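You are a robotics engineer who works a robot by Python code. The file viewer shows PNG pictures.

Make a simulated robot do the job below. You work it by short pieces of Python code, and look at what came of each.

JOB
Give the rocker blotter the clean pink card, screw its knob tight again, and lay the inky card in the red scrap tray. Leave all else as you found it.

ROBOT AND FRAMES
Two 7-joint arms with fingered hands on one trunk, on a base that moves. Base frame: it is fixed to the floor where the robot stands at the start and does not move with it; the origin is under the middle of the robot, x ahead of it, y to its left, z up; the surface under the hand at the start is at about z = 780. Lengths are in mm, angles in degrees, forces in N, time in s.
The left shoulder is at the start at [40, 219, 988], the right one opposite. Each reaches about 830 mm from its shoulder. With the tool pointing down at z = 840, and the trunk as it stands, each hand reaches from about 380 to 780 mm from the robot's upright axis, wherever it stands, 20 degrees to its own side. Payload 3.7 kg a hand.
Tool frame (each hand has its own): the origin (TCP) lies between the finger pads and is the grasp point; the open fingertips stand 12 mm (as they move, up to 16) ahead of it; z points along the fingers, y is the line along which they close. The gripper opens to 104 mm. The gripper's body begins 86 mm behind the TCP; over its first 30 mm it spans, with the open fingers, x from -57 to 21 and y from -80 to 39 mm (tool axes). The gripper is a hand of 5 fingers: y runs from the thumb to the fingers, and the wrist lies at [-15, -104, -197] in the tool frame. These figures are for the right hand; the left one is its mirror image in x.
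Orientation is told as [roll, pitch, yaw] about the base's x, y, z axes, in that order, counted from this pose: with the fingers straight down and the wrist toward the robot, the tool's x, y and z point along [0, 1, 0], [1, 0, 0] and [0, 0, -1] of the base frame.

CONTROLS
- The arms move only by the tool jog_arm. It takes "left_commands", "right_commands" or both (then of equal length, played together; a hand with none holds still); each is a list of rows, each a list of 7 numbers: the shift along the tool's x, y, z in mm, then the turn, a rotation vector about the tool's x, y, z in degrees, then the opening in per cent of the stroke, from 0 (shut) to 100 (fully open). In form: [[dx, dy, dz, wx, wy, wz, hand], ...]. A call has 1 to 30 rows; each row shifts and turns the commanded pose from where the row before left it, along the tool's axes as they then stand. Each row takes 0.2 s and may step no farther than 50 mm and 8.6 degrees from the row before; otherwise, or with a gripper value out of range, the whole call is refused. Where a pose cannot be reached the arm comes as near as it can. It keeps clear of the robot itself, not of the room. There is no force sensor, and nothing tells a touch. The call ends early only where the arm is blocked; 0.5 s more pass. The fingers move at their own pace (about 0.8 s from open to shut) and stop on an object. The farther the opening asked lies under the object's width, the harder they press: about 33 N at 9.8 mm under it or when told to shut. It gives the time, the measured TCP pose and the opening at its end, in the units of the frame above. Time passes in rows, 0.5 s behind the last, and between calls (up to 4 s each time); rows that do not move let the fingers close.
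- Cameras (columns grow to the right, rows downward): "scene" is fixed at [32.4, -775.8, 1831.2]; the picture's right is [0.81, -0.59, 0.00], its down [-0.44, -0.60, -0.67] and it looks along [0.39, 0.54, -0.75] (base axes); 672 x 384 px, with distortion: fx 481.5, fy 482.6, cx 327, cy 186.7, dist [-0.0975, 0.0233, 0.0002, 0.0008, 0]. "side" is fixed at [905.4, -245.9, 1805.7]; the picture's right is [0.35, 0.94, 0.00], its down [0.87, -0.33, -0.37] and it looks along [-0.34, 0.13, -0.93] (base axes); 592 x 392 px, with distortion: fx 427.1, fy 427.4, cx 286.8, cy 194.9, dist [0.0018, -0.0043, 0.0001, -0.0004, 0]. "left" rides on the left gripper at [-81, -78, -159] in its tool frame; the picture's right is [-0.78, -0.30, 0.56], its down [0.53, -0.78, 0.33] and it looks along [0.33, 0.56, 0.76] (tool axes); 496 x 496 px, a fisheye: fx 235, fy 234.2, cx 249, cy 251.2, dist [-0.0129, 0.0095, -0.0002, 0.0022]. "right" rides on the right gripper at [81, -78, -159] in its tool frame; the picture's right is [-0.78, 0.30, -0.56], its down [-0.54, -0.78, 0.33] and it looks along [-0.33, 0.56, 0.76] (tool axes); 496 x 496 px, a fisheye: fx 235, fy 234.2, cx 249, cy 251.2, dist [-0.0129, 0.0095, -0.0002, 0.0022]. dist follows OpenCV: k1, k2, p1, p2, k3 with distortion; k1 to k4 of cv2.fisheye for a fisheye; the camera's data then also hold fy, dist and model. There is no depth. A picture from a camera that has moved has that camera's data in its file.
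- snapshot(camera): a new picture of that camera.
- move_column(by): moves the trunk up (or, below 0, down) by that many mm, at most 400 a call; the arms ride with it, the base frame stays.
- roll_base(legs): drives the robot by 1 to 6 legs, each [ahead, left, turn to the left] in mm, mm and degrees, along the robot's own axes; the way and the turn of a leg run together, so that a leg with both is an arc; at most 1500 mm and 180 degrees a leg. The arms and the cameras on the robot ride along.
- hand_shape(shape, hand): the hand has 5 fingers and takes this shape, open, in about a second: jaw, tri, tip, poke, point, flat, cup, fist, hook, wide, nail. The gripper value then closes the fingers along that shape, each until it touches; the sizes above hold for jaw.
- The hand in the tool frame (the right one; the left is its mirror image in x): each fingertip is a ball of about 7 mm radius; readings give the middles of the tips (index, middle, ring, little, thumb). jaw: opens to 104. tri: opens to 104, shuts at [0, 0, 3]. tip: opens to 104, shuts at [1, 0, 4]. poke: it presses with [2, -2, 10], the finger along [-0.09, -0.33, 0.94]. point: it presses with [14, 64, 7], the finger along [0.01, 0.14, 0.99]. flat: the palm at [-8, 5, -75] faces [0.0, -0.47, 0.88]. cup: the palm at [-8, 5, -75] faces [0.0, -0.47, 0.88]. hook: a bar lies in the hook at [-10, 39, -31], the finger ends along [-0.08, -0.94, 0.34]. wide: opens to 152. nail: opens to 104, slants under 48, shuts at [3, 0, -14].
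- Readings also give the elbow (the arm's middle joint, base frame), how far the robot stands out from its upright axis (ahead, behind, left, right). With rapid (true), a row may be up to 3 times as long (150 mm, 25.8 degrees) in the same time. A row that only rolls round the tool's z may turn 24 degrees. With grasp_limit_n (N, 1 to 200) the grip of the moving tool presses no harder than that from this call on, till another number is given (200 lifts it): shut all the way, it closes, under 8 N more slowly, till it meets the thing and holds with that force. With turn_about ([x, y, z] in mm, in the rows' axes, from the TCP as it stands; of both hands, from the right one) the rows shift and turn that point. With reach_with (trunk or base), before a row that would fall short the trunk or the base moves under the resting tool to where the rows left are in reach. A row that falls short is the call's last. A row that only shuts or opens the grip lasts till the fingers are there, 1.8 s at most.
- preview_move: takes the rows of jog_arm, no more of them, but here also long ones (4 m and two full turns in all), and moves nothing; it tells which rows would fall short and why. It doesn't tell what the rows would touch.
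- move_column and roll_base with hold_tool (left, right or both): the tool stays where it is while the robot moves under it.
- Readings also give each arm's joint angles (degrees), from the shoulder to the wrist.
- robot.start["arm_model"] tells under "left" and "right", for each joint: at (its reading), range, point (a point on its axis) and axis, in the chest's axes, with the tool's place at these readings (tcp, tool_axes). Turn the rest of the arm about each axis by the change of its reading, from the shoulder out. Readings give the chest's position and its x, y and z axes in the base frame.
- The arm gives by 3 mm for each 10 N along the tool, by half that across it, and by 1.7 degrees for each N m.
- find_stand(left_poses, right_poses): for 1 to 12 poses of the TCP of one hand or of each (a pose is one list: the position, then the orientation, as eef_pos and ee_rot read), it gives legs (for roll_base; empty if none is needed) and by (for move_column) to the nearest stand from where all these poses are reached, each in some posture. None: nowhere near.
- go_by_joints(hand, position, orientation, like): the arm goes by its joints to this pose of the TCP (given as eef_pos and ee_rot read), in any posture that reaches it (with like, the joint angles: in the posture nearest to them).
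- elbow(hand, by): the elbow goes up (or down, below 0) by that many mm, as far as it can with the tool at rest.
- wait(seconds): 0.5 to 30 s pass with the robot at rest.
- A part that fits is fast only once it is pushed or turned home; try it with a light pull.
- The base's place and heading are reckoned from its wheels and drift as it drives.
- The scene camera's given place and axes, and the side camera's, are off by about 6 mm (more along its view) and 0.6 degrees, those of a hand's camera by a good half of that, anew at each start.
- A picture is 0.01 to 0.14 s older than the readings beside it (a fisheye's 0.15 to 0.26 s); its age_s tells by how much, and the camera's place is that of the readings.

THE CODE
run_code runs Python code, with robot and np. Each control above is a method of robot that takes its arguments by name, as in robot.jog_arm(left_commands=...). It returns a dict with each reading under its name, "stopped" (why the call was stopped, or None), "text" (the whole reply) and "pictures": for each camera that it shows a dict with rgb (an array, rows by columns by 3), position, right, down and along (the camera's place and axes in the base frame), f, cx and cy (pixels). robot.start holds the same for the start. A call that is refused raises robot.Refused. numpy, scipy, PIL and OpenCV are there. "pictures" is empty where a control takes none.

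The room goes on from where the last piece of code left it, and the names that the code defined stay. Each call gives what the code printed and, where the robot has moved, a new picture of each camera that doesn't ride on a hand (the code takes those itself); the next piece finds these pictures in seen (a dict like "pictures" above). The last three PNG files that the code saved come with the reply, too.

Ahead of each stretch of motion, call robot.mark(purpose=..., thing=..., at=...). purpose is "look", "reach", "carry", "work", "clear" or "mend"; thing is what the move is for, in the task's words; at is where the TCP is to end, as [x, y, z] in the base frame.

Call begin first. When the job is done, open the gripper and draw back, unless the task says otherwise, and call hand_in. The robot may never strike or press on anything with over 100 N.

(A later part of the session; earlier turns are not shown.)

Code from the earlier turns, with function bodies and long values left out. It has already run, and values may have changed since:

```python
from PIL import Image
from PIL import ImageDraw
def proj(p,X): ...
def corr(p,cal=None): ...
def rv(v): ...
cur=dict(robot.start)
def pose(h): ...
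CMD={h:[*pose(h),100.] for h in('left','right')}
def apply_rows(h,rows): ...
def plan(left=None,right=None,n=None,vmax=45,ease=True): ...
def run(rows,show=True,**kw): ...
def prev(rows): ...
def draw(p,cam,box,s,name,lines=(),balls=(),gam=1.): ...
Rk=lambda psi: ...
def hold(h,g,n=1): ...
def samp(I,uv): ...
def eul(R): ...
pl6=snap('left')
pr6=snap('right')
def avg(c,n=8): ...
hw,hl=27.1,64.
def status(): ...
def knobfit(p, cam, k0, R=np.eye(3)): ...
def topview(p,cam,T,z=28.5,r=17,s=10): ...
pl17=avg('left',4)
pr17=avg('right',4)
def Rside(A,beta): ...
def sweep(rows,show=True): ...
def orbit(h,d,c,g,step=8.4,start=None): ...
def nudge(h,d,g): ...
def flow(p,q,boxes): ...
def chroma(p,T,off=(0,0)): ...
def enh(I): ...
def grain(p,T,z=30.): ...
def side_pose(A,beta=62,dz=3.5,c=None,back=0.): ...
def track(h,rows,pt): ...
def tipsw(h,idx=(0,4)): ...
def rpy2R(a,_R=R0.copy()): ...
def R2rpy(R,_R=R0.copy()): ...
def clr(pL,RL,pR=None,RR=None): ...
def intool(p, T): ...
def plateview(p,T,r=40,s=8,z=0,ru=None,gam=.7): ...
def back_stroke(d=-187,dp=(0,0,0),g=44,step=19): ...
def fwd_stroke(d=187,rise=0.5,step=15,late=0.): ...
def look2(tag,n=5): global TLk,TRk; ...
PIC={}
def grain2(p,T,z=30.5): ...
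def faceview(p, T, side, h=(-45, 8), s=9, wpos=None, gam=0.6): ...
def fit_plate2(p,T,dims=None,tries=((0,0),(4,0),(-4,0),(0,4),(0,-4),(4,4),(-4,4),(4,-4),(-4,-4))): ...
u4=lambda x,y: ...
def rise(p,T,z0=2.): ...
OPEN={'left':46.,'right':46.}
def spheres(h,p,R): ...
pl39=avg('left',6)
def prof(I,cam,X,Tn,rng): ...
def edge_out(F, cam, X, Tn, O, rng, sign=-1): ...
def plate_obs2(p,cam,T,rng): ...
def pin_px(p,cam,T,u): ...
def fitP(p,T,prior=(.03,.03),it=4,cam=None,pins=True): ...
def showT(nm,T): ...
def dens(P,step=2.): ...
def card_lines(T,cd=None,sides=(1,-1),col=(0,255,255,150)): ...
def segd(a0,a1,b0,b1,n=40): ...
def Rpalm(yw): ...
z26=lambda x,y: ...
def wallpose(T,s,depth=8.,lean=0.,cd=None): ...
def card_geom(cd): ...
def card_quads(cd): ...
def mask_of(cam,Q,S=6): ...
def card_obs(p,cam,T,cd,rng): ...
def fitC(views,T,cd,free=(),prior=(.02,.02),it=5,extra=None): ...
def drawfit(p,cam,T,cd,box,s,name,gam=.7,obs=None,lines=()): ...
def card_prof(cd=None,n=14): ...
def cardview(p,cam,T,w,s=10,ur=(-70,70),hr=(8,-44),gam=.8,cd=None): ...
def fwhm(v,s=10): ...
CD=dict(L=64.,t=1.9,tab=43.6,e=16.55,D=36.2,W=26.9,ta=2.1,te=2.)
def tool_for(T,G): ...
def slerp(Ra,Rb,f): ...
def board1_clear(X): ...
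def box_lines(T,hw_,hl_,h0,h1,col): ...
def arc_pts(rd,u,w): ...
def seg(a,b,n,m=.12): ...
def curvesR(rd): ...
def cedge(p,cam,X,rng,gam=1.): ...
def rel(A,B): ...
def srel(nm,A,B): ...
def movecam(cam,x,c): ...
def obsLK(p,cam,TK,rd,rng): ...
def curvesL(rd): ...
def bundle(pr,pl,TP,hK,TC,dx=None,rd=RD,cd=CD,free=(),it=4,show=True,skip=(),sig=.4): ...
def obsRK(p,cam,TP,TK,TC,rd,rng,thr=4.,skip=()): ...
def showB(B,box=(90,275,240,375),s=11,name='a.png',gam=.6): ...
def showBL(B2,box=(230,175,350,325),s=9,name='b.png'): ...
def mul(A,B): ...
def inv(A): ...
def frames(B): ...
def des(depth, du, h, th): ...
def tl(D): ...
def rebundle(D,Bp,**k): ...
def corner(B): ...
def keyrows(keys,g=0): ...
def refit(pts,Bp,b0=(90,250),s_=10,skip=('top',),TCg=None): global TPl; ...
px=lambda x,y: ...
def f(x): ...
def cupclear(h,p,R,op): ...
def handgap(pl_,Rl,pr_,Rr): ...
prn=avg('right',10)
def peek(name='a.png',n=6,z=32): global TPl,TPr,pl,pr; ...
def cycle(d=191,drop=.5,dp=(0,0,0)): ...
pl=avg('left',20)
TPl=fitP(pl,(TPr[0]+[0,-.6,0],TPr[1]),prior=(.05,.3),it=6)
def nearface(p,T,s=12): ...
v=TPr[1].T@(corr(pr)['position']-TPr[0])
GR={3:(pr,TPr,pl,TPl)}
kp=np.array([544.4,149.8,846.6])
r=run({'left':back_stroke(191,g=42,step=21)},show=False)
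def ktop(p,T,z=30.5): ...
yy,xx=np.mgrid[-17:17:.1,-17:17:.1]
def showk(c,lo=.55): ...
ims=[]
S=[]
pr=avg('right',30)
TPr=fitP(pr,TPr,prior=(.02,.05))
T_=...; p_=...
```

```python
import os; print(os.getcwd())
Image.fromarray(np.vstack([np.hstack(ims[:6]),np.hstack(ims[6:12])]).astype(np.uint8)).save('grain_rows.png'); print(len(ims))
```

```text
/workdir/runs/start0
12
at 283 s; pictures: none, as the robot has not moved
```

View /workdir/runs/start0/grain_rows.png

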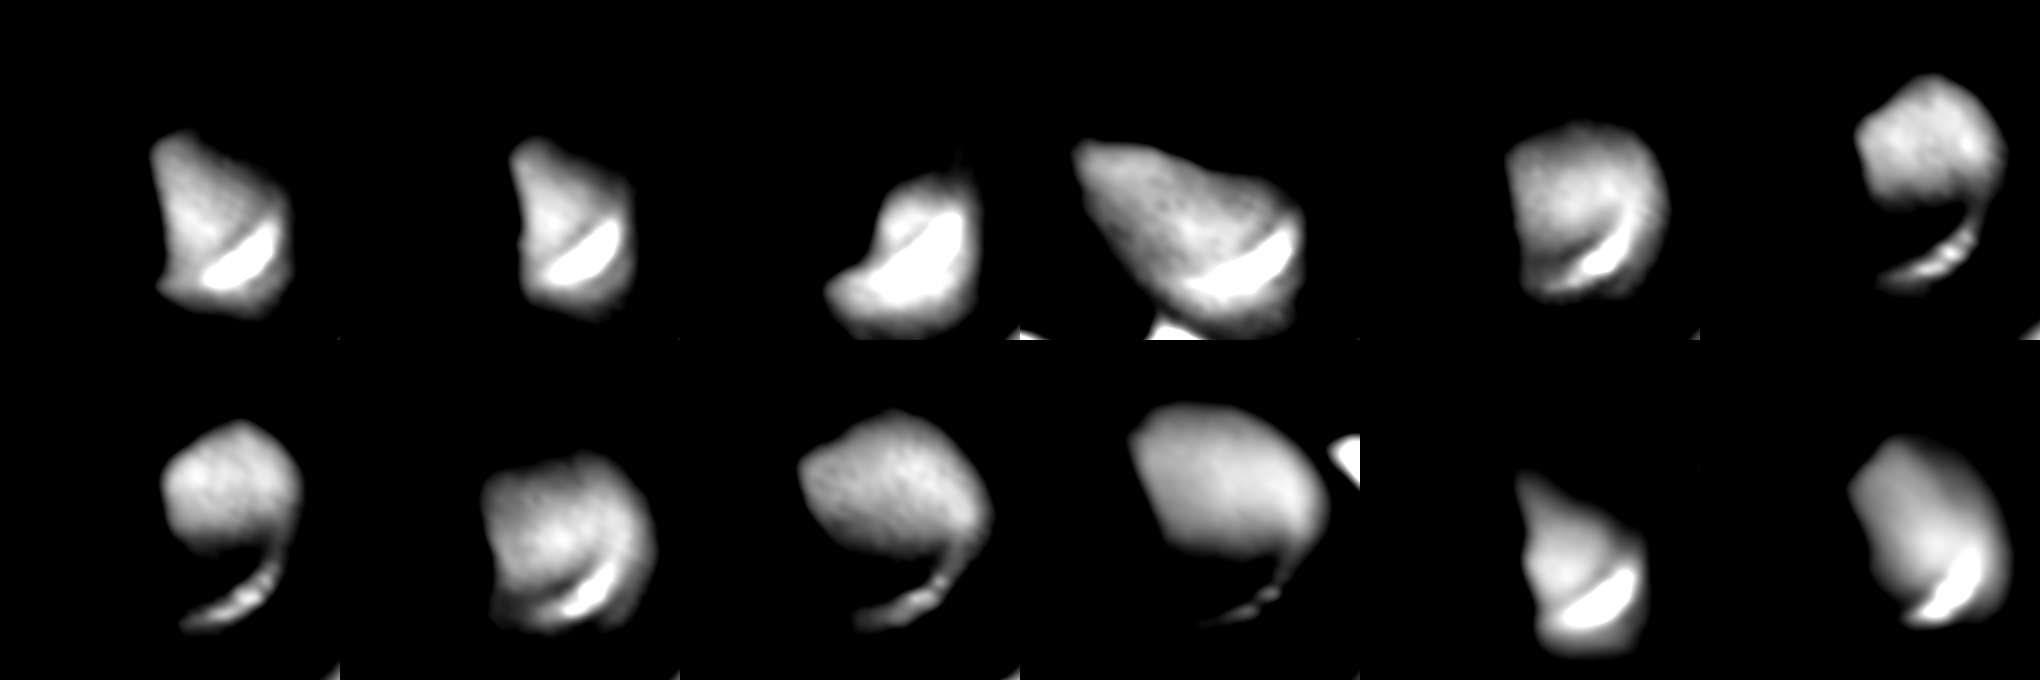

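```python
for k,v in list(globals().items()):
    if isinstance(v,dict) and 'rgb' in v and v.get('cam') in('left','right'):
        try: print(k,v['cam'],np.round(v['L'][0]),np.round(R2rpy(v['L'][1])),np.round(v['R'][0]))
        except Exception as e: pass
for k in PIC: print(k,np.round(PIC[k][1]['L'][0],1),np.round(R2rpy(PIC[k][1]['L'][1]),1))
```

```text
t [544. 158. 862.] [   1.    1. -170.] [543.  92. 837.]
pl5 left [548. 150. 868.] [   0.   -0. -170.] [547.  91. 838.]
pr5 right [548. 150. 868.] [   0.   -0. -170.] [547.  91. 838.]
c5l left [548. 150. 868.] [   0.   -0. -170.] [547.  91. 838.]
c5r right [548. 150. 868.] [   0.   -0. -170.] [547.  91. 838.]
pl6 left [548. 150. 868.] [   0.   -0. -170.] [552. 104. 808.]
pr6 right [548. 150. 868.] [   0.   -0. -170.] [552. 104. 808.]
c6l left [548. 150. 868.] [   0.   -0. -170.] [552. 104. 808.]
c6r right [548. 150. 868.] [   0.   -0. -170.] [552. 104. 808.]
pl7 left [549. 144. 850.] [   0.   -0. -170.] [553. 104. 808.]
pr7 right [549. 144. 850.] [   0.   -0. -170.] [553. 104. 808.]
pl8 left [549. 144. 850.] [  -0.    0. -135.] [551. 106. 808.]
pr8 right [549. 144. 850.] [  -0.    0. -135.] [551. 106. 808.]
pl8b left [549. 144. 850.] [  -0.    0. -135.] [551. 106. 808.]
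pl9 left [551. 144. 852.] [  0.  -0. -90.] [550. 107. 808.]
pr9 right [551. 144. 852.] [  0.  -0. -90.] [550. 107. 808.]
c9l left [551. 144. 852.] [  0.  -0. -90.] [550. 107. 808.]
c9r right [551. 144. 852.] [  0.  -0. -90.] [550. 107. 808.]
pl10 left [543. 149. 884.] [   0.    0. -170.] [552. 104. 808.]
pr10 right [543. 149. 884.] [   0.    0. -170.] [552. 104. 808.]
c10l left [543. 149. 884.] [   0.    0. -170.] [552. 104. 808.]
c10r right [543. 149. 884.] [   0.    0. -170.] [552. 104. 808.]
pl11 left [543. 149. 884.] [   0.    0. -170.] [549. 116. 806.]
pr11 right [543. 149. 884.] [   0.    0. -170.] [549. 116. 806.]
c11l left [543. 149. 884.] [   0.    0. -170.] [549. 116. 806.]
c11r right [543. 149. 884.] [   0.    0. -170.] [549. 116. 806.]
pl12 left [542. 156. 852.] [   0.    0. -170.] [549. 116. 806.]
pl13 left [543. 150. 869.] [  -0.    0. -170.] [548. 116. 807.]
pr13 right [543. 150. 869.] [  -0.    0. -170.] [548. 116. 807.]
c13l left [543. 150. 869.] [  -0.    0. -170.] [548. 116. 807.]
c13r right [543. 150. 869.] [  -0.    0. -170.] [548. 116. 807.]
pl14 left [545. 152. 851.] [  -0.    0. -170.] [548. 115. 807.]
pl15 left [542. 153. 850.] [  -0.   -0. -122.] [550. 116. 806.]
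pr15 right [542. 153. 850.] [  -0.   -0. -122.] [550. 116. 806.]
c15l left [542. 153. 850.] [  -0.   -0. -122.] [550. 116. 806.]
c15r right [542. 153. 850.] [  -0.   -0. -122.] [550. 116. 806.]
s2 left [542. 143. 848.] [ -0.  -0. -48.] [549. 116. 807.]
s2r right [542. 143. 848.] [ -0.  -0. -48.] [549. 116. 807.]
pl16 left [542. 143. 848.] [ -0.  -0. -48.] [549. 116. 807.]
pr16 right [542. 143. 848.] [ -0.  -0. -48.] [549. 116. 807.]
c16l left [542. 143. 848.] [ -0.  -0. -48.] [549. 116. 807.]
c16r right [542. 143. 848.] [ -0.  -0. -48.] [549. 116. 807.]
s0 left [544. 152. 851.] [  62.   -0. -150.] [549. 117. 807.]
s0r right [544. 152. 851.] [  62.   -0. -150.] [549. 117. 807.]
s1r right [545. 149. 863.] [   1.   -0. -165.] [547. 117. 806.]
pr right [545. 151. 851.] [ -0.  -0. -24.] [546.  95. 816.]
pl17 left [544. 148. 884.] [   0.   -0. -165.] [548. 117. 806.]
pr17 right [544. 148. 884.] [   0.   -0. -165.] [548. 117. 806.]
c17l left [544. 148. 884.] [   0.   -0. -165.] [548. 117. 806.]
c17r right [544. 148. 884.] [   0.   -0. -165.] [548. 117. 806.]
pr18 right [545. 148. 862.] [  0.  -1. -45.] [548. 118. 807.]
pl19 left [530. 178. 866.] [  62.   -0. -150.] [548. 118. 806.]
pr19 right [530. 178. 866.] [  62.   -0. -150.] [548. 118. 806.]
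c19l left [530. 178. 866.] [  62.   -0. -150.] [548. 118. 806.]
c19r right [530. 178. 866.] [  62.   -0. -150.] [548. 118. 806.]
pl20 left [544. 149. 851.] [ 63.  -0. -98.] [548. 117. 806.]
pr20 right [544. 149. 851.] [ 63.  -0. -98.] [548. 117. 806.]
c20l left [544. 149. 851.] [ 63.  -0. -98.] [548. 117. 806.]
pl21 left [546. 150. 850.] [ 63.  -1. -98.] [549. 118. 806.]
pr21 right [546. 150. 850.] [ 63.  -1. -98.] [549. 118. 806.]
pl left [545. 151. 851.] [ -0.  -0. -24.] [546.  95. 816.]
cl left [544. 153. 852.] [  0.   0. 145.] [550. 117. 807.]
pl22 left [530. 178. 865.] [  62.   -0. -150.] [549. 117. 807.]
pr22 right [530. 178. 865.] [  62.   -0. -150.] [549. 117. 807.]
cr right [522. 322. 928.] [  0.  -0. -95.] [ 563. -428.  829.]
pl23 left [543. 155. 850.] [ 12.  -8. -27.] [549. 117. 807.]
pr23 right [543. 155. 850.] [ 12.  -8. -27.] [549. 117. 807.]
pr24 right [544. 157. 850.] [  50.    0. -166.] [549. 117. 807.]
pl24 left [544. 157. 850.] [  50.    0. -166.] [549. 117. 807.]
pr25 right [541. 154. 850.] [ 50.  -0. -98.] [549. 117. 806.]
pl25 left [541. 154. 850.] [ 50.  -0. -98.] [549. 117. 806.]
pr26 right [544. 154. 852.] [  0.   0. 145.] [549. 118. 808.]
pl26 left [544. 154. 852.] [  0.   0. 145.] [549. 118. 808.]
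pr27 right [542. 151. 852.] [   0.   -0. -120.] [549. 117. 806.]
pl27 left [542. 151. 852.] [   0.   -0. -120.] [549. 117. 806.]
pr28 right [545. 152. 853.] [ -0.  -0. -28.] [549. 117. 806.]
pl28 left [545. 152. 853.] [ -0.  -0. -28.] [549. 117. 806.]
pl29 left [544. 153. 854.] [  0.  -0. -28.] [548. 117. 807.]
pr29 right [544. 153. 854.] [  0.  -0. -28.] [548. 117. 807.]
p31 left [542. 154. 864.] [  0.  -0. -28.] [549. 117. 806.]
p_ right [545. 151. 851.] [ -0.  -0. -24.] [546.  95. 816.]
pl34 left [544. 153. 852.] [  0.   0. 145.] [550. 117. 807.]
pr34 right [544. 153. 852.] [  0.   0. 145.] [550. 117. 807.]
pr38 right [545. 153. 858.] [  0.   0. -29.] [548. 118. 808.]
pl38 left [545. 153. 858.] [  0.   0. -29.] [548. 118. 808.]
pr0 right [536. 259. 923.] [  -1.    0. -105.] [520. 224. 866.]
pl39 left [541. 152. 892.] [ 0.  0. -6.] [541.   1. 932.]
pr39 right [541. 152. 892.] [ 0.  0. -6.] [541.   1. 932.]
pl40 left [543. 151. 825.] [-0.  0.  7.] [541.   0. 933.]
pr40 right [543. 151. 825.] [-0.  0.  7.] [541.   0. 933.]
pl41 left [543. 152. 822.] [-0.  0.  7.] [542.   0. 931.]
pr41 right [543. 152. 822.] [-0.  0.  7.] [542.   0. 931.]
pl42 left [544. 153. 824.] [ -0.  -0. -79.] [542.   0. 932.]
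pr42 right [544. 153. 824.] [ -0.  -0. -79.] [542.   0. 932.]
pl43 left [539. 177. 823.] [ -0.  -0. -79.] [542.   0. 932.]
pr43 right [539. 177. 823.] [ -0.  -0. -79.] [542.   0. 932.]
pl44 left [530. 220. 824.] [ -0.  -0. -79.] [542.   0. 932.]
pr44 right [530. 220. 824.] [ -0.  -0. -79.] [542.   0. 932.]
pr45 right [531. 220. 823.] [ -0.  -0. -79.] [539. 172. 824.]
pl45 left [531. 220. 823.] [ -0.  -0. -79.] [539. 172. 824.]
pr46 right [531. 220. 823.] [ -0.  -0. -79.] [535. 185. 809.]
pl46 left [531. 220. 823.] [ -0.  -0. -79.] [535. 185. 809.]
pr47 right [524. 257. 822.] [ -0.  -0. -79.] [534. 185. 808.]
pl47 left [524. 257. 822.] [ -0.  -0. -79.] [534. 185. 808.]
pr48 right [524. 257. 822.] [ -0.  -0. -79.] [534. 185. 808.]
pr49 right [522. 264. 919.] [  0.  -0. -95.] [611. 124. 887.]
pl49 left [522. 264. 919.] [  0.  -0. -95.] [611. 124. 887.]
pr50 right [522. 323. 927.] [  0.  -0. -95.] [530. 195. 814.]
pr51 right [522. 324. 927.] [  0.  -0. -95.] [531. 195. 803.]
pl51 left [522. 324. 927.] [  0.  -0. -95.] [531. 195. 803.]
pr52 right [522. 324. 927.] [  0.  -0. -95.] [531. 196. 803.]
pr53 right [522. 324. 927.] [  0.  -0. -95.] [576. 174. 856.]
pr54 right [522. 324. 927.] [  0.  -0. -95.] [895. 108. 833.]
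pr55 right [522. 324. 927.] [  0.  -0. -95.] [859. 101. 881.]
pr56 right [522. 322. 928.] [  0.  -0. -95.] [ 554. -417.  866.]
pr57 right [522. 322. 928.] [  0.  -0. -95.] [ 561. -429.  827.]
pr58 right [522. 322. 928.] [  0.  -0. -95.] [ 563. -428.  829.]
pl58 left [522. 322. 928.] [  0.  -0. -95.] [ 563. -428.  829.]
cR right [536. 259. 923.] [  -1.    0. -105.] [520. 224. 866.]
cL left [535. 256. 923.] [  -1.    0. -105.] [499. 162. 875.]
pl0 left [536. 259. 923.] [  -1.    0. -105.] [520. 224. 866.]
prn right [546. 152. 871.] [  0.  -0. -28.] [551.  96. 818.]
29 [543.5 152.9 854.2] [  0.   -0.3 -28. ]
30 [544.1 153.6 855.4] [  0.   -0.2 -28. ]
31 [542.5 153.7 864.3] [  0.2  -0.2 -28. ]
32 [543.1 152.5 847.6] [ -0.1  -0.3 -78.1]
33 [544.  152.6 853.7] [ -0.5   0.1 -28.1]
35 [544.7 151.9 853. ] [  0.   -0.3 -28.5]
36 [543.1 153.4 856.2] [ -0.   -0.2 -28.4]
37 [544.2 153.4 856.2] [ -0.3  -0.2 -28.5]
38 [544.7 152.8 857.6] [  0.    0.  -28.7]
at 283 s; pictures: none, as the robot has not moved
```

```python
pl=avg('left',30); TPl=fitP(pl,TPl,prior=(.02,.1)); GR[4]=(pr,TPr,pl,TPl)
def autoT(p,c,yaw):
    best=None
    for dx in(-3,0,3):
        for dy in(-3,0,3):
            try:
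                T=fitP(p,(np.array([c[0]+dx,c[1]+dy,823.7]),rv([0,0,yaw])),prior=(.03,.1),it=4); sc=fitP.info[0]/max(fitP.info[1],1)
                if best is None or sc<best[0]: best=(sc,T,fitP.info)
            except Exception as e: pass
    return best[1]
SET={}
for nm,p_,c,yw in[('tightL',pl6,(549,144),4),('tightR',pr6,(549,144),4),('tightL17',pl17,(543,151),7),('tightR17',pr17,(543,151),7),('looseL',pl39,(543,151),7),('looseR',prn,(542.4,151),4)]:
    T=autoT(p_,c,yw); SET[nm]=(p_,T); print(nm,T[0].round(1),eul(T[1]).round(1))
SET['3R']=GR[3][:2]; SET['3L']=(GR[3][2],autoT(GR[3][2],(543.5,149.5),2.4)); SET['4R']=(pr,TPr); SET['4L']=(pl,TPl)
ims=[]
for nm,(p_,T) in SET.items():
    I,c=ktop(p_,T,z=30.); im=Image.fromarray(np.vstack([np.clip((I-25)*2.4,0,255),showk(c,.5)]).astype(np.uint8)); ImageDraw.Draw(im).text((5,5),nm,fill=(255,255,0)); ims.append(np.array(im))
Image.fromarray(np.vstack([np.hstack(ims[:5]),np.hstack(ims[5:])])).save('g1.png')
```

```text
tightL [550.6 145.6 831. ] [-3.2 -0.9  8. ]
tightR [545.  145.7 825. ] [-1.6 -2.9  6.1]
tightL17 [544.2 148.9 818.1] [-0.3 10.4  5.1]
tightR17 [544.8 151.2 822.3] [ 0.5 -0.3  6.1]
looseL [548.6 151.7 813.7] [0.6 5.2 6.8]
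looseR [542.3 150.9 823.5] [-0.1  0.   4. ]
at 283 s; pictures: g1.png
```

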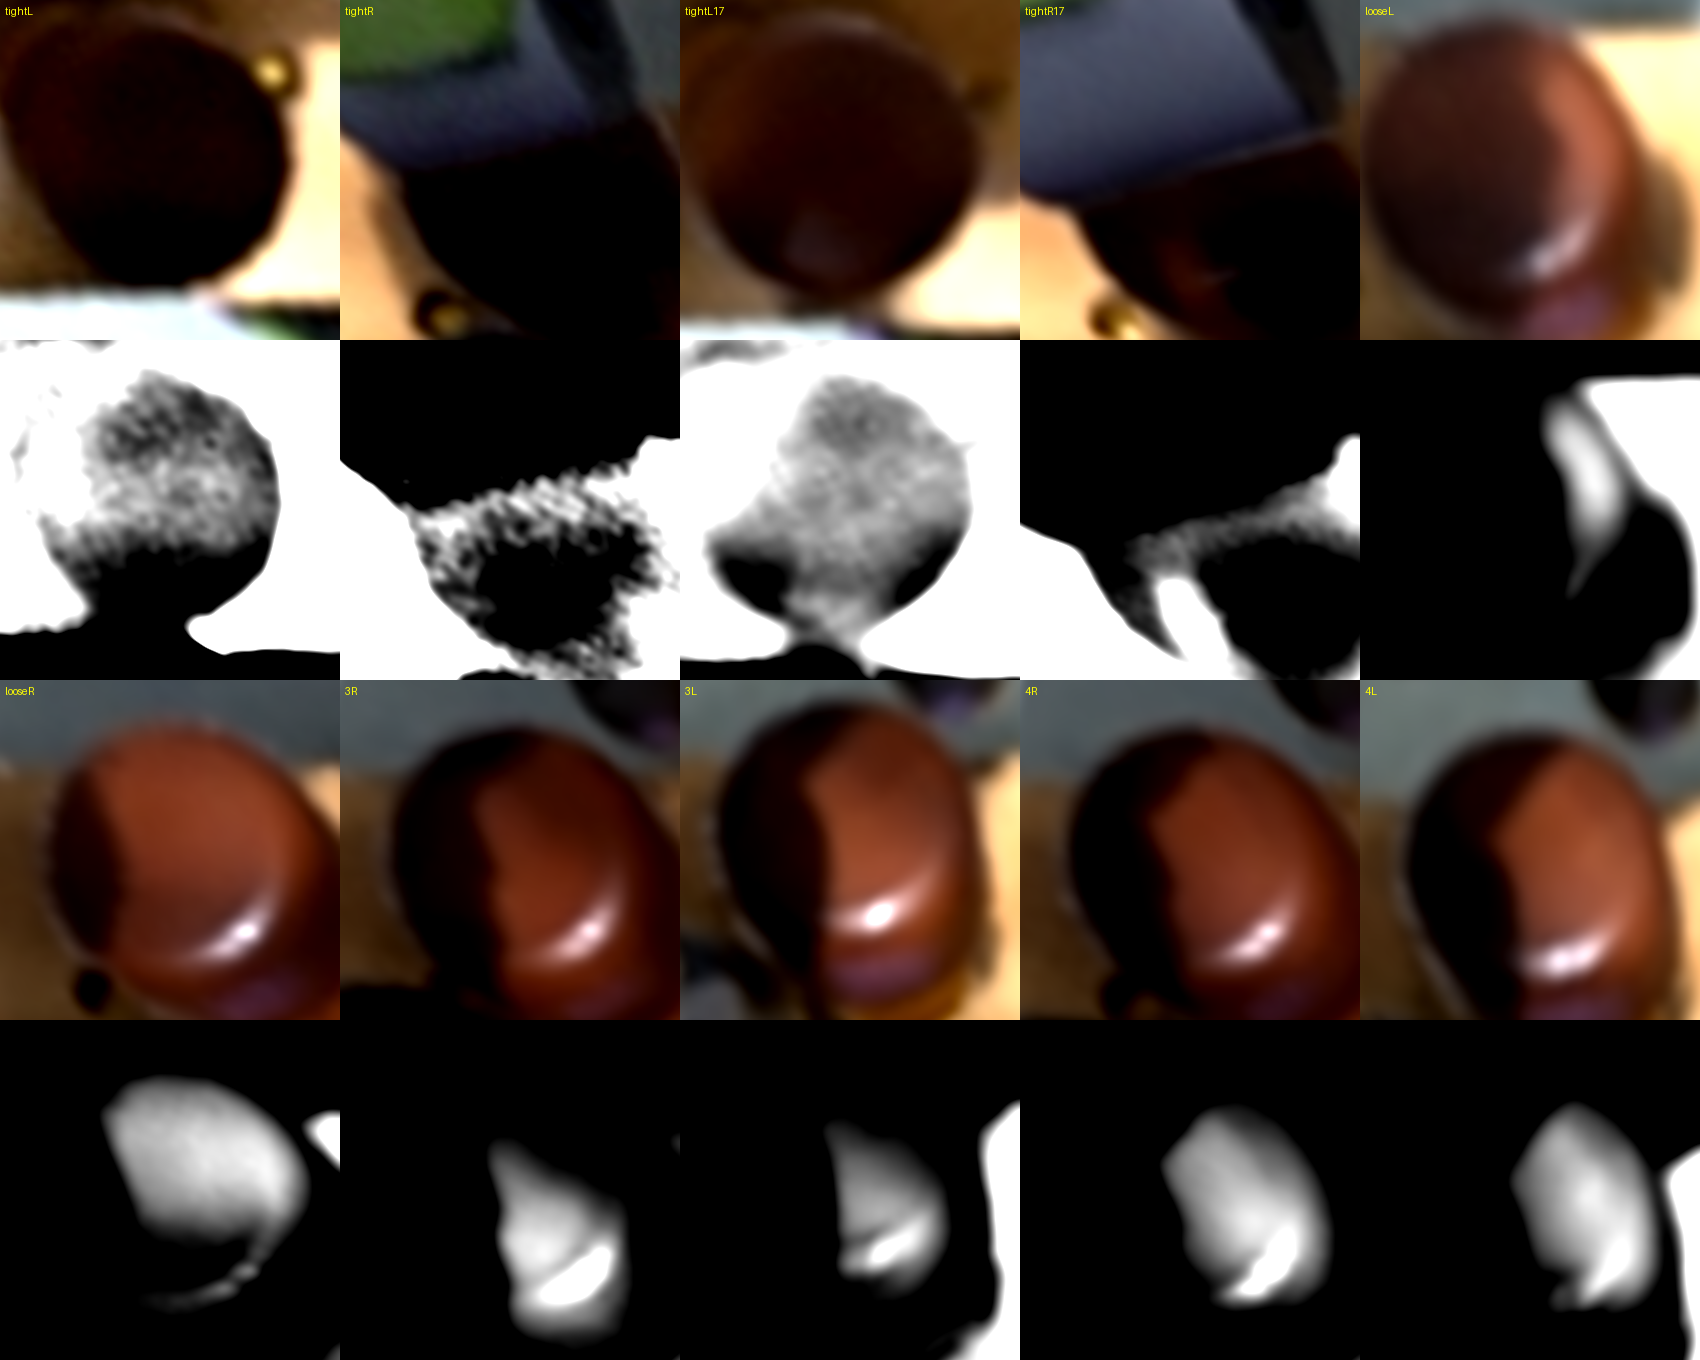

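```python
kp=np.array([544.2,150.2,844.3])
r=run({'left':nudge('left',kp-CMD['left'][0],33)+fwd_stroke(-191,rise=-.3,step=17)},show=False); print('  end of stroke: t',cur['time_s'],'opening',cur['left_opening'],cur['left_eef_pos'],cur['left_ee_rot'],r['stopped']); status()
pr=avg('right',10); pl=avg('left',10)
TPr=fitP(pr,GR[4][1],prior=(.05,.2)); showT('R',TPr); TPl=fitP(pl,(TPr[0]+[0,-1,0],TPr[1]),prior=(.02,.1),it=5); showT('L',TPl)
Image.fromarray(np.vstack([nearface(*GR[4][:2]),nearface(pr,TPr)])).save('g2.png')
Image.fromarray(np.hstack([np.array(draw(p,corr(p),np.array(bx),6,None,lines=box_lines(T_,hw,hl,0,-7.4,(255,255,0,60)),gam=.6)) for p,bx,T_ in[(pl,(205,224,360,370),TPl),(pr,(115,214,285,360),TPr)]])).save('g3.png')
```

```text
end of stroke: t 287.2 opening 22.5 [544.6, 149.4, 849.4] [0.3, -0.3, 144.3] None
 t 287.2 psi 144.3 Lerr [ 0.4 -0.8  5.4] [-0.1  0.4 -0.7] Rerr [ 1.5 -0.5  2.3] [ 0.  -0.1  0.3]
    L [[-0.3, 18.0, 4.2], [8.2, -1.5, -58.9], [24.8, -4.6, -64.7], [0.2, -17.8, 3.1]] R [[8.8, 30.0, 4.4], [-7.9, 29.5, 3.6], [1.4, -32.1, 2.0]]
R [543.8 150.9 824.2] [-1.9  2.1  1.6] (0.1, 96, 0)
L [546.3 147.8 825.1] [-2.3  6.3 -1.5] (0.1, 90, 0)
at 287 s; pictures: scene, side, g2.png, g3.png
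```

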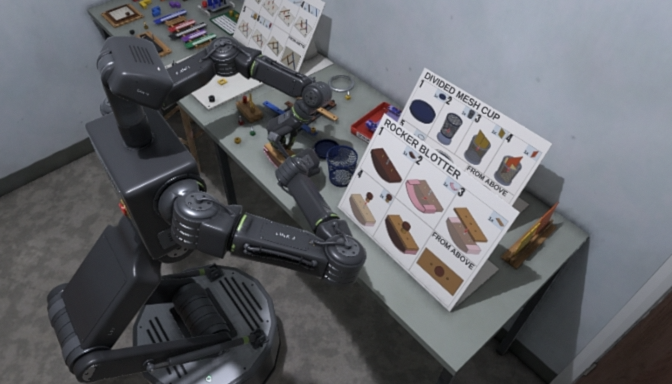

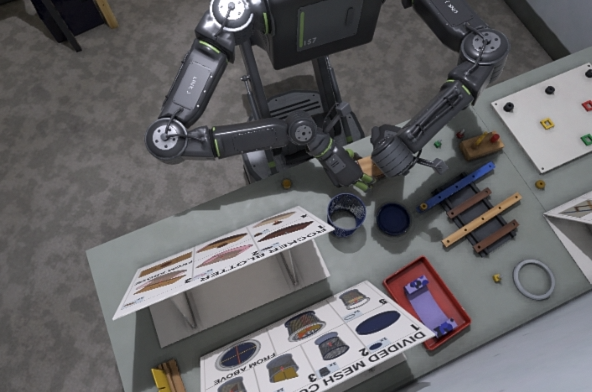

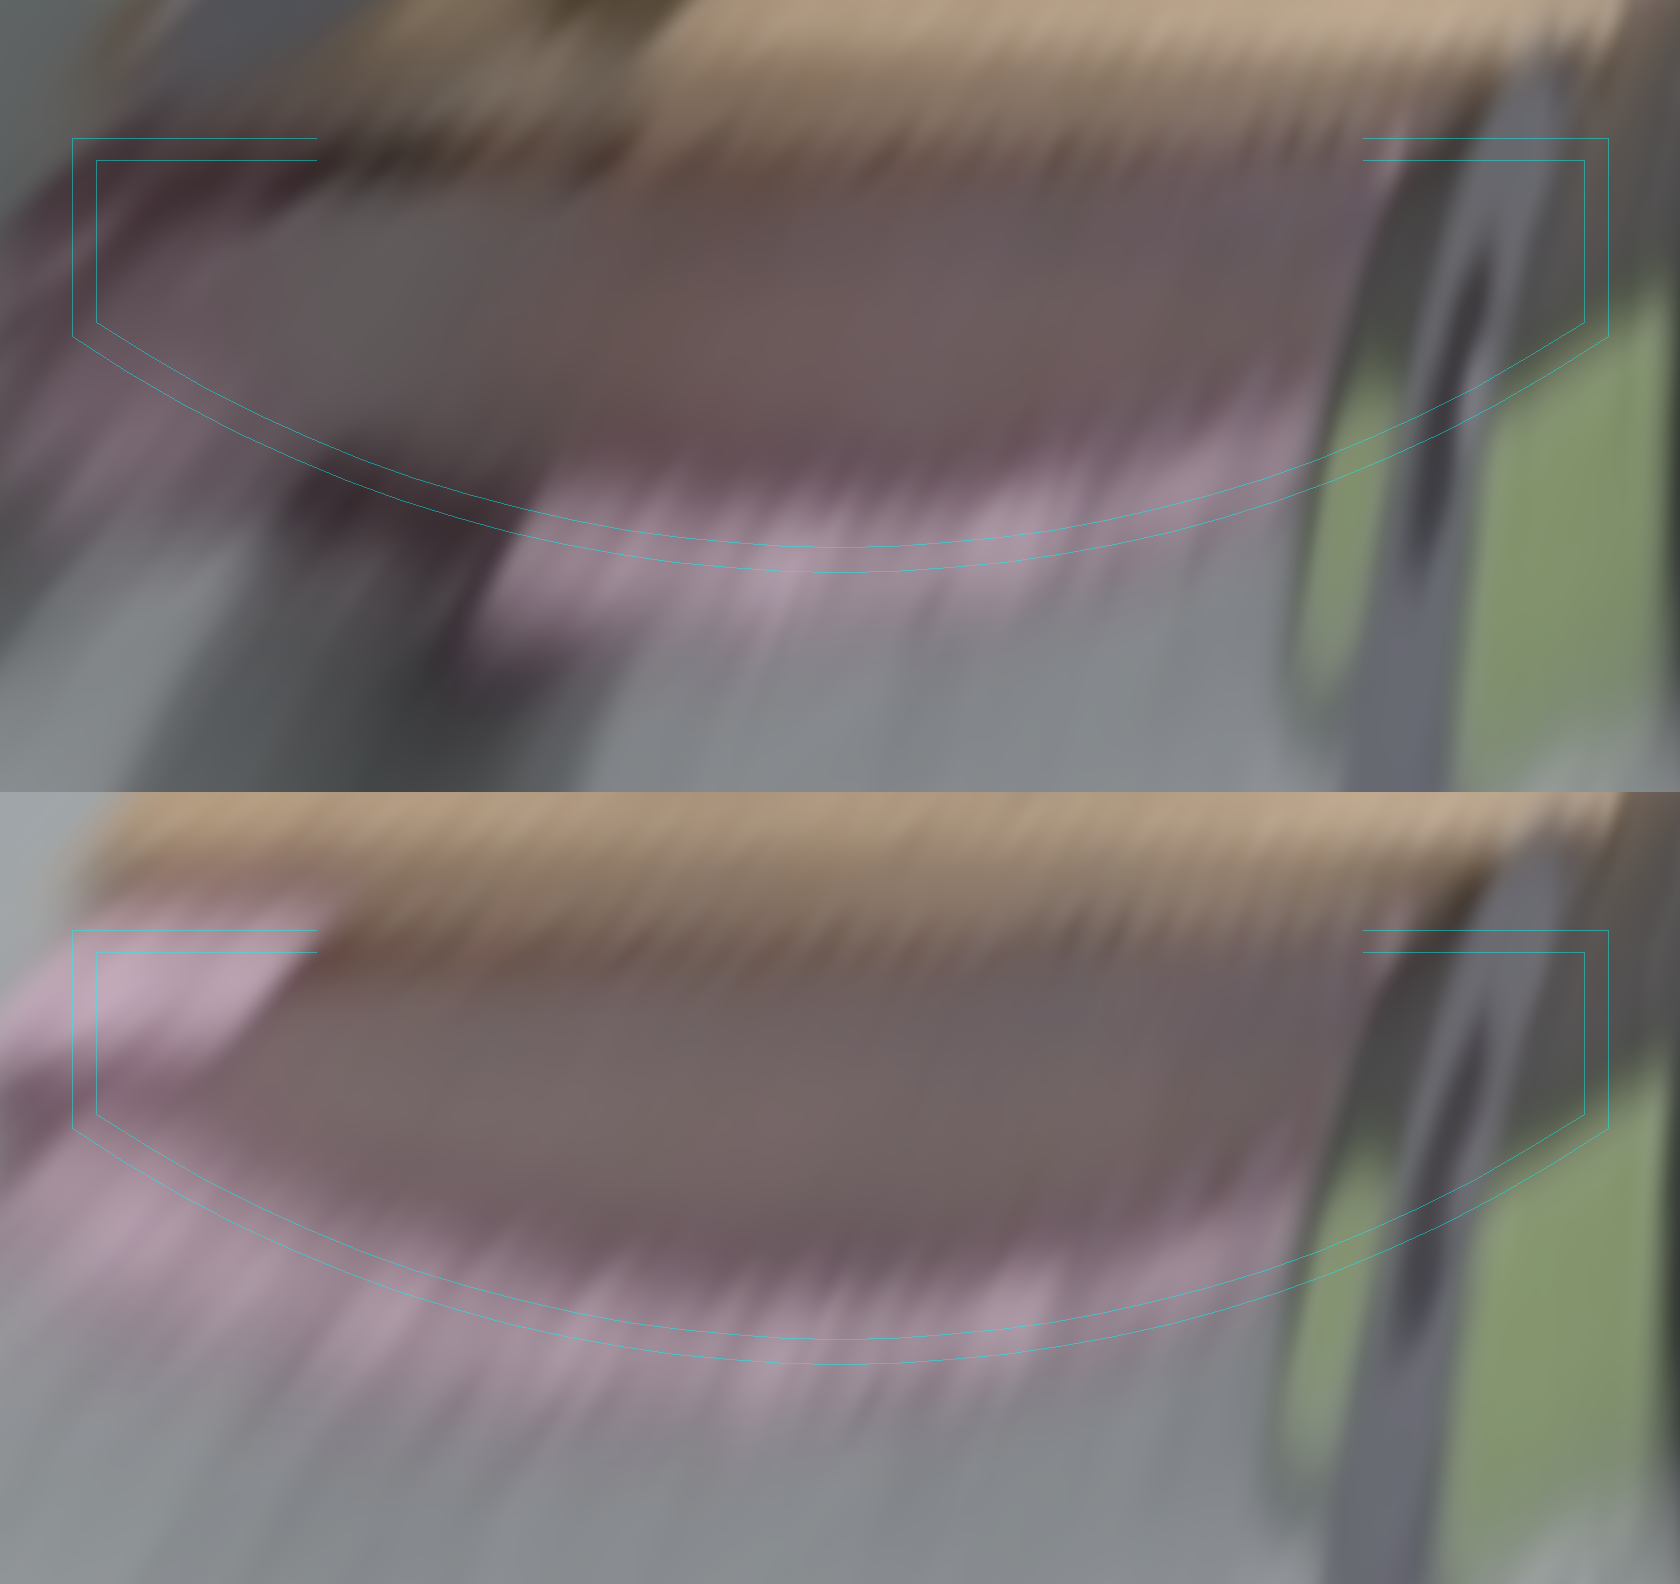

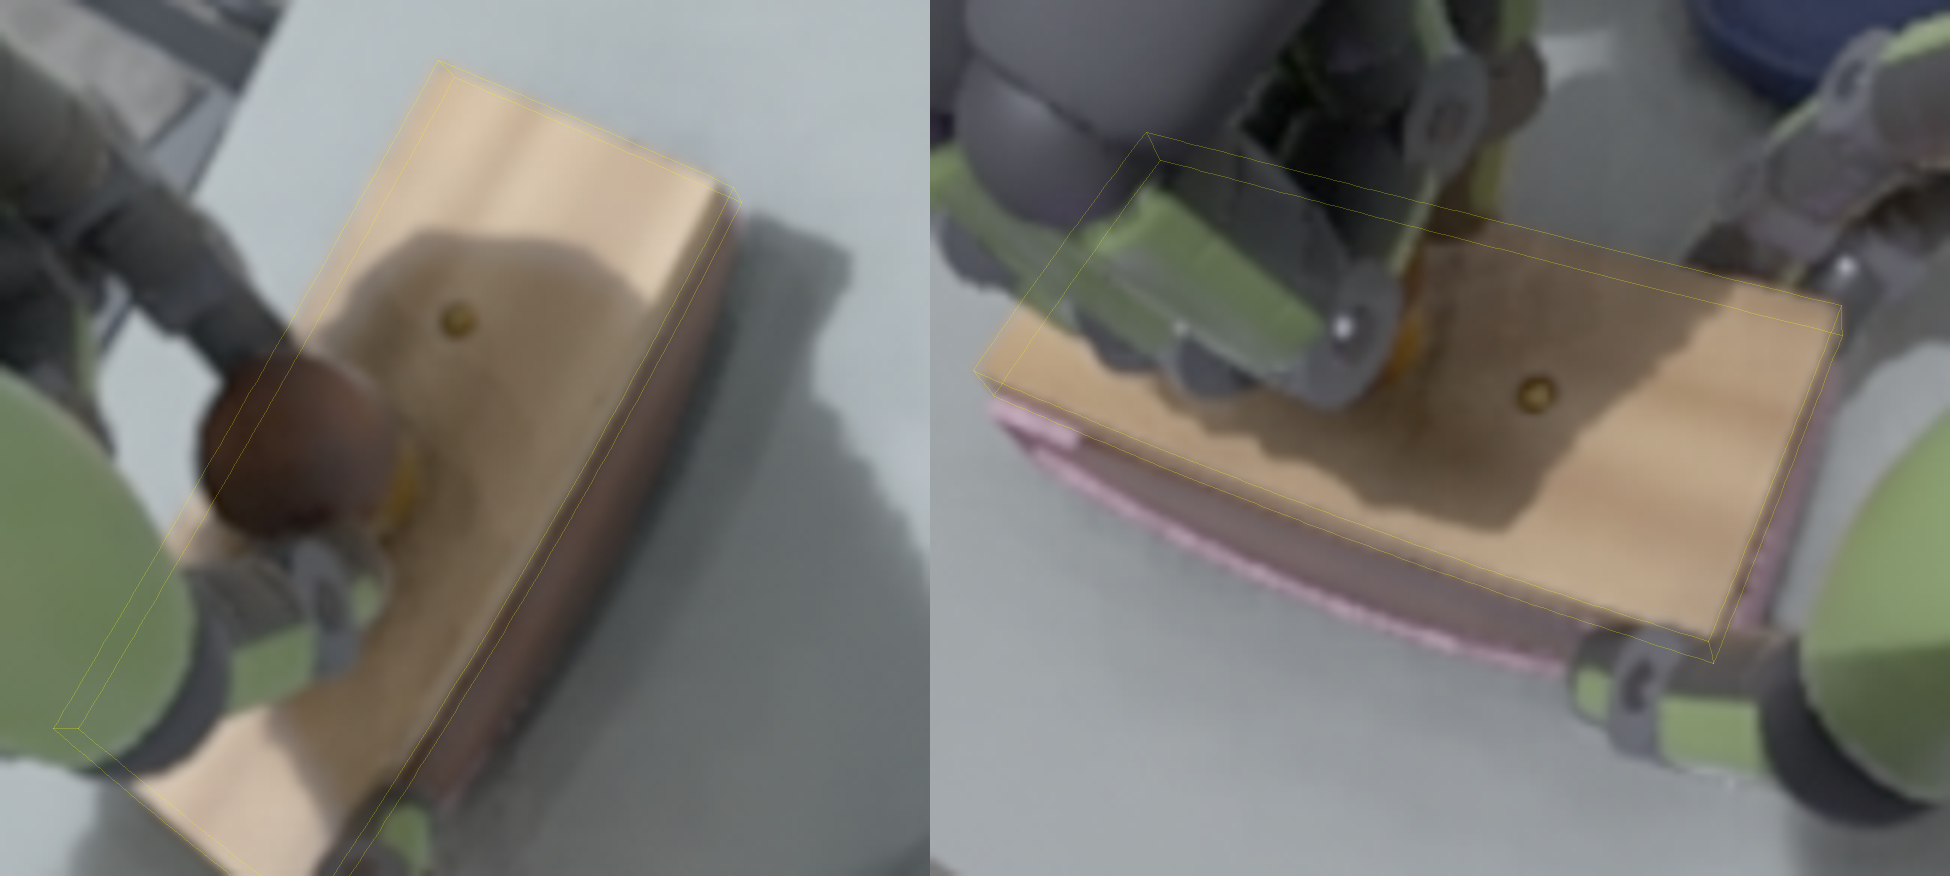

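```python
pE=np.array([540.8,208.7,812.3]); RE=Rk(2.3)
rb=back_stroke(188,g=46,step=21); rb[-1][6]=60.; rb[-2][6]=52.
sav=[CMD['left'][0].copy(),CMD['left'][1].copy(),CMD['left'][2]]; apply_rows('left',rb)
re=plan(left=[(CMD['left'][0]+[-1,24,-1],Rk(-16),76),(pE+[0,-4,12],Rk(-1),76),(pE,RE,72)],vmax=22)['left']; CMD['left'][:]=sav
rows={'left':rb+re}; print(len(rb),len(re)); OPEN['left']=78; OPEN['right']=50; sweep(rows); prev(rows)
print(handgap(pE,RE,*CMD['right'][:2]))
# the hand against the knob on the way
st=[sav[0].copy(),sav[1].copy()]; out=[]
for v in rows['left']:
    st[0]=st[0]+st[1]@np.array(v[:3]); st[1]=st[1]@rv(v[3:6]); OPEN['left']=v[6]*1.04; S=spheres('left',*st); S.pop('tipM'); S['mid']=(st[0]+st[1]@[9,-3,-45],8); S['midpip']=(st[0]+st[1]@[9,25,-30],10)
    out.append(min((round(float(np.hypot(max(np.hypot(*(c[:2]-[544.2,150.3]))-13.5,0),max(c[2]-851.5,0))-r)),k) for k,(c,r) in S.items()))
print(out)
```

```text
11 5
closest hands (11.9, 8, 'tipM', 'tipI')
{('left', 'cam'): (960, 15, [460.0, 121.0, 982.0]), ('left', 'wrist'): (961, 15, [436.0, 220.0, 1009.0]), ('left', 'palm'): (875, 15, [530.0, 223.0, 917.0]), ('left', 'litmcp'): (870, 15, [569.0, 257.0, 882.0])}
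16 rows: every row is in reach
left fingertips at the last pose, as now bent (base frame): [[560.0, 210.0, 813.0], [540.0, 217.0, 876.0], [536.0, 234.0, 881.0], [535.0, 246.0, 886.0], [524.0, 208.0, 814.0]]
[(31.0, 'cam', 'cam'), (82.0, 'tipI', 'tipI')]
[(9, 'tipT'), (9, 'tipT'), (9, 'tipT'), (9, 'tipT'), (9, 'tipT'), (9, 'tipT'), (9, 'tipT'), (9, 'tipT'), (9, 'tipT'), (12, 'tipT'), (16, 'midpip'), (16, 'midpip'), (21, 'tipI'), (29, 'tipI'), (42, 'tipI'), (40, 'idxmcp')]
at 287 s; pictures: scene, side
```

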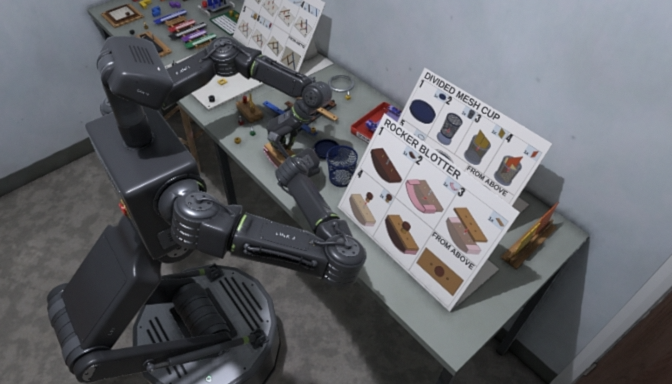

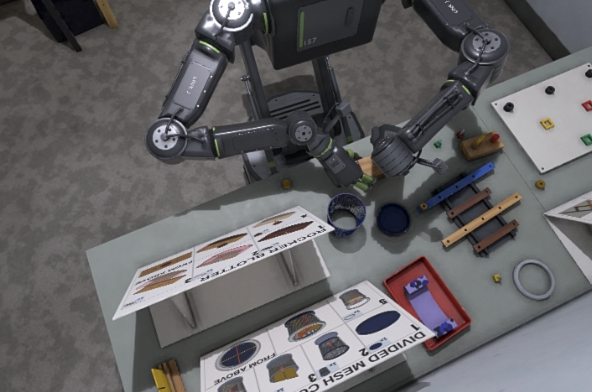

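```python
robot.mark(purpose='mend',thing='clean pink card',at=[float(x) for x in pE])
r=run(rows); status()
pr=avg('right',20); pl=avg('left',20)
TPr=fitP(pr,GR[4][1],prior=(.03,.1)); showT('R',TPr); TPl=fitP(pl,(TPr[0]+[0,-1,0],TPr[1]),prior=(.03,.2),it=5); showT('L',TPl); gL=intool(pl,TPl)
print('left tips in plate',[rel(gL,(np.array(cur['left_fingertips'][i],float),np.eye(3)))[0].round(1) for i in(0,4)],'tool',rel(gL,(np.zeros(3),np.eye(3)))[0].round(1))
print('by right cam',[rel(TPr,(v,np.eye(3)))[0].round(1) for v in tipsw('left')])
GR[5]=(pr,TPr,pl,TPl)
Image.fromarray(np.hstack([np.array(draw(p,corr(p),np.array(bx),6,None,lines=box_lines(T_,hw,hl,0,-7.4,(255,255,0,60)),gam=.6)) for p,bx,T_ in[(pl,(225,190,400,370),TPl),(pr,(105,190,285,370),TPr)]])).save('g3.png')
ims=[]
for p_,T in[SET['looseR'],(pr,TPr),(pl,TPl)]:
    I,c=ktop(p_,T,z=29.); ims.append(np.vstack([np.clip((I-25)*2.4,0,255),showk(c,.45)]).astype(np.uint8))
Image.fromarray(np.hstack(ims)).save('g1.png')
```

```text
t 292.6 stopped: None
  left [543.0, 208.8, 817.4] [-0.3, 0.1, 1.7] open 75.3 q [ 120.   30. -128.  132.   55.  -66.  114.]
  right [548.1, 95.7, 815.6] [38.9, -0.1, 4.2] open 41.1 q [  71.   48.  -87.  130. -145.   51.  -75.]
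  err left [2.2 0.1 5.1] [-0.3  0.1 -0.6]
 t 292.6 psi 1.7 Lerr [2.2 0.1 5.1] [-0.3  0.1 -0.6] Rerr [ 1.5 -0.1  1.7] [-0.1 -0.1  0.2]
    L [[0.2, 43.9, 3.4], [9.8, -2.6, -46.5], [24.8, -7.2, -54.6], [-0.3, -44.0, 3.0]] R [[8.8, 30.0, 4.4], [-9.2, 30.5, 3.2], [1.3, -32.2, 2.3]]
R [543.9 149.9 824.3] [-0.4  2.2  2.1] (0.1, 124, 1)
L [545.1 148.3 821.8] [-0.3  1.6  2.3] (0.1, 128, 2)
left tips in plate [array([43.7, 58. , -8.6]), array([-44.2,  58.6, -10.6])] tool [-0.3 58.3 -6.4]
by right cam [array([45.5, 58.8, -8.2]), array([-42.4,  59. , -11. ])]
at 293 s; pictures: scene, side, g1.png
```

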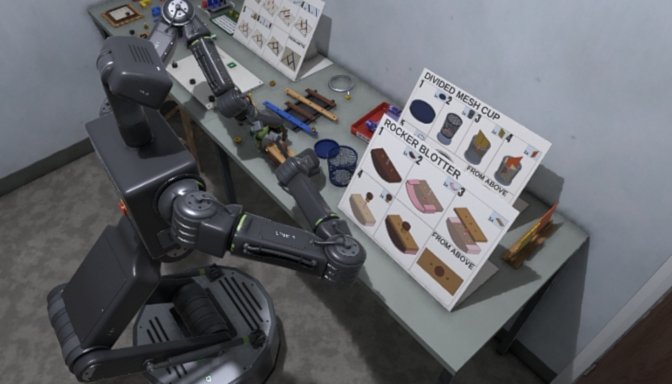

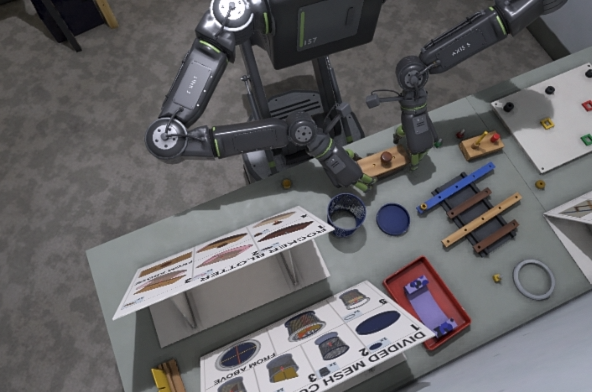

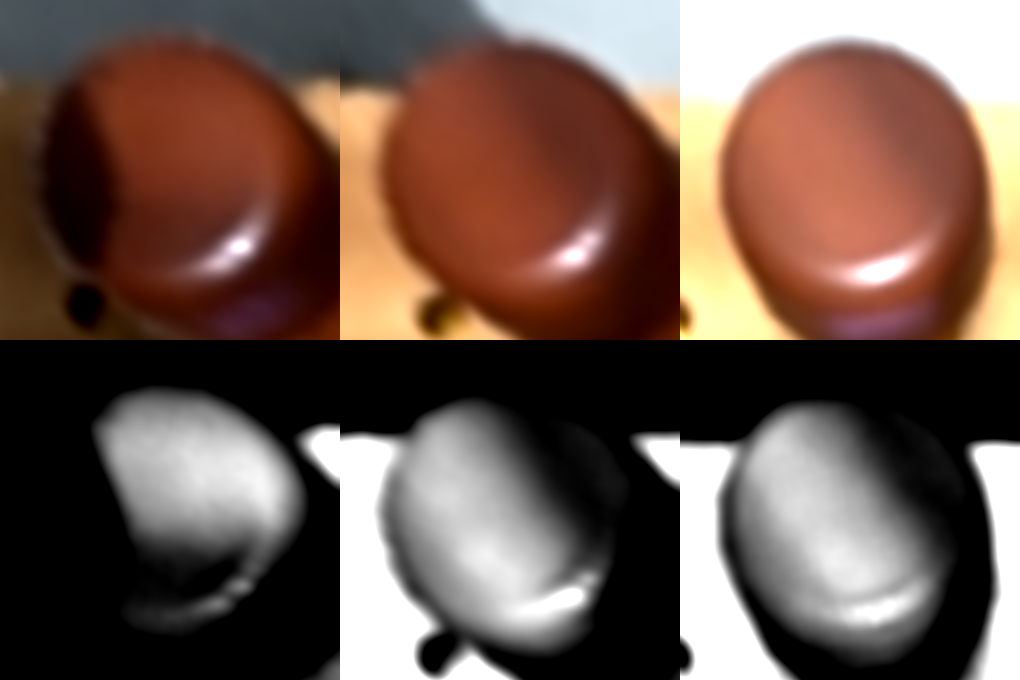

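```python
rows={'left':nudge('left',[-.3,1.3,-.7],60)+hold('left',53,1)+hold('left',47,1)+hold('left',0,2)}
r=run(rows,grasp_limit_n=12); status()
pr=avg('right',10); TPr=fitP(pr,TPr,prior=(.03,.1)); showT('R',TPr); A=nearface(pr,TPr)
Image.fromarray(np.vstack([nearface(*GR[5][:2]),A])).save('g2.png')
draw(pr,corr(pr),np.array([105,230,285,350]),9,'g4.png',gam=.6)
```

```text
t 295.3 stopped: None
  left [542.5, 210.2, 816.4] [-0.2, 0.0, 1.6] open 47.2 q [ 120.   30. -128.  133.   55.  -67.  114.]
  right [548.1, 95.5, 815.4] [38.9, 0.0, 4.2] open 41.1 q [  71.   48.  -87.  130. -145.   51.  -75.]
  err left [2.  0.2 4.8] [-0.2 -0.  -0.7]
 t 295.3 psi 1.6 Lerr [2.  0.2 4.8] [-0.2 -0.  -0.7] Rerr [ 1.5 -0.3  1.5] [-0.1 -0.   0.2]
    L [[-0.7, 29.9, 3.8], [9.4, -1.9, -59.1], [26.0, -5.0, -64.5], [0.1, -33.2, 3.0]] R [[8.8, 30.0, 4.4], [-9.2, 30.5, 3.2], [1.3, -32.2, 2.3]]
R [545.4 150.4 824.2] [0.4 1.9 2.4] (0.09, 127, 1)
at 295 s; pictures: scene, side, g2.png, g4.png
```

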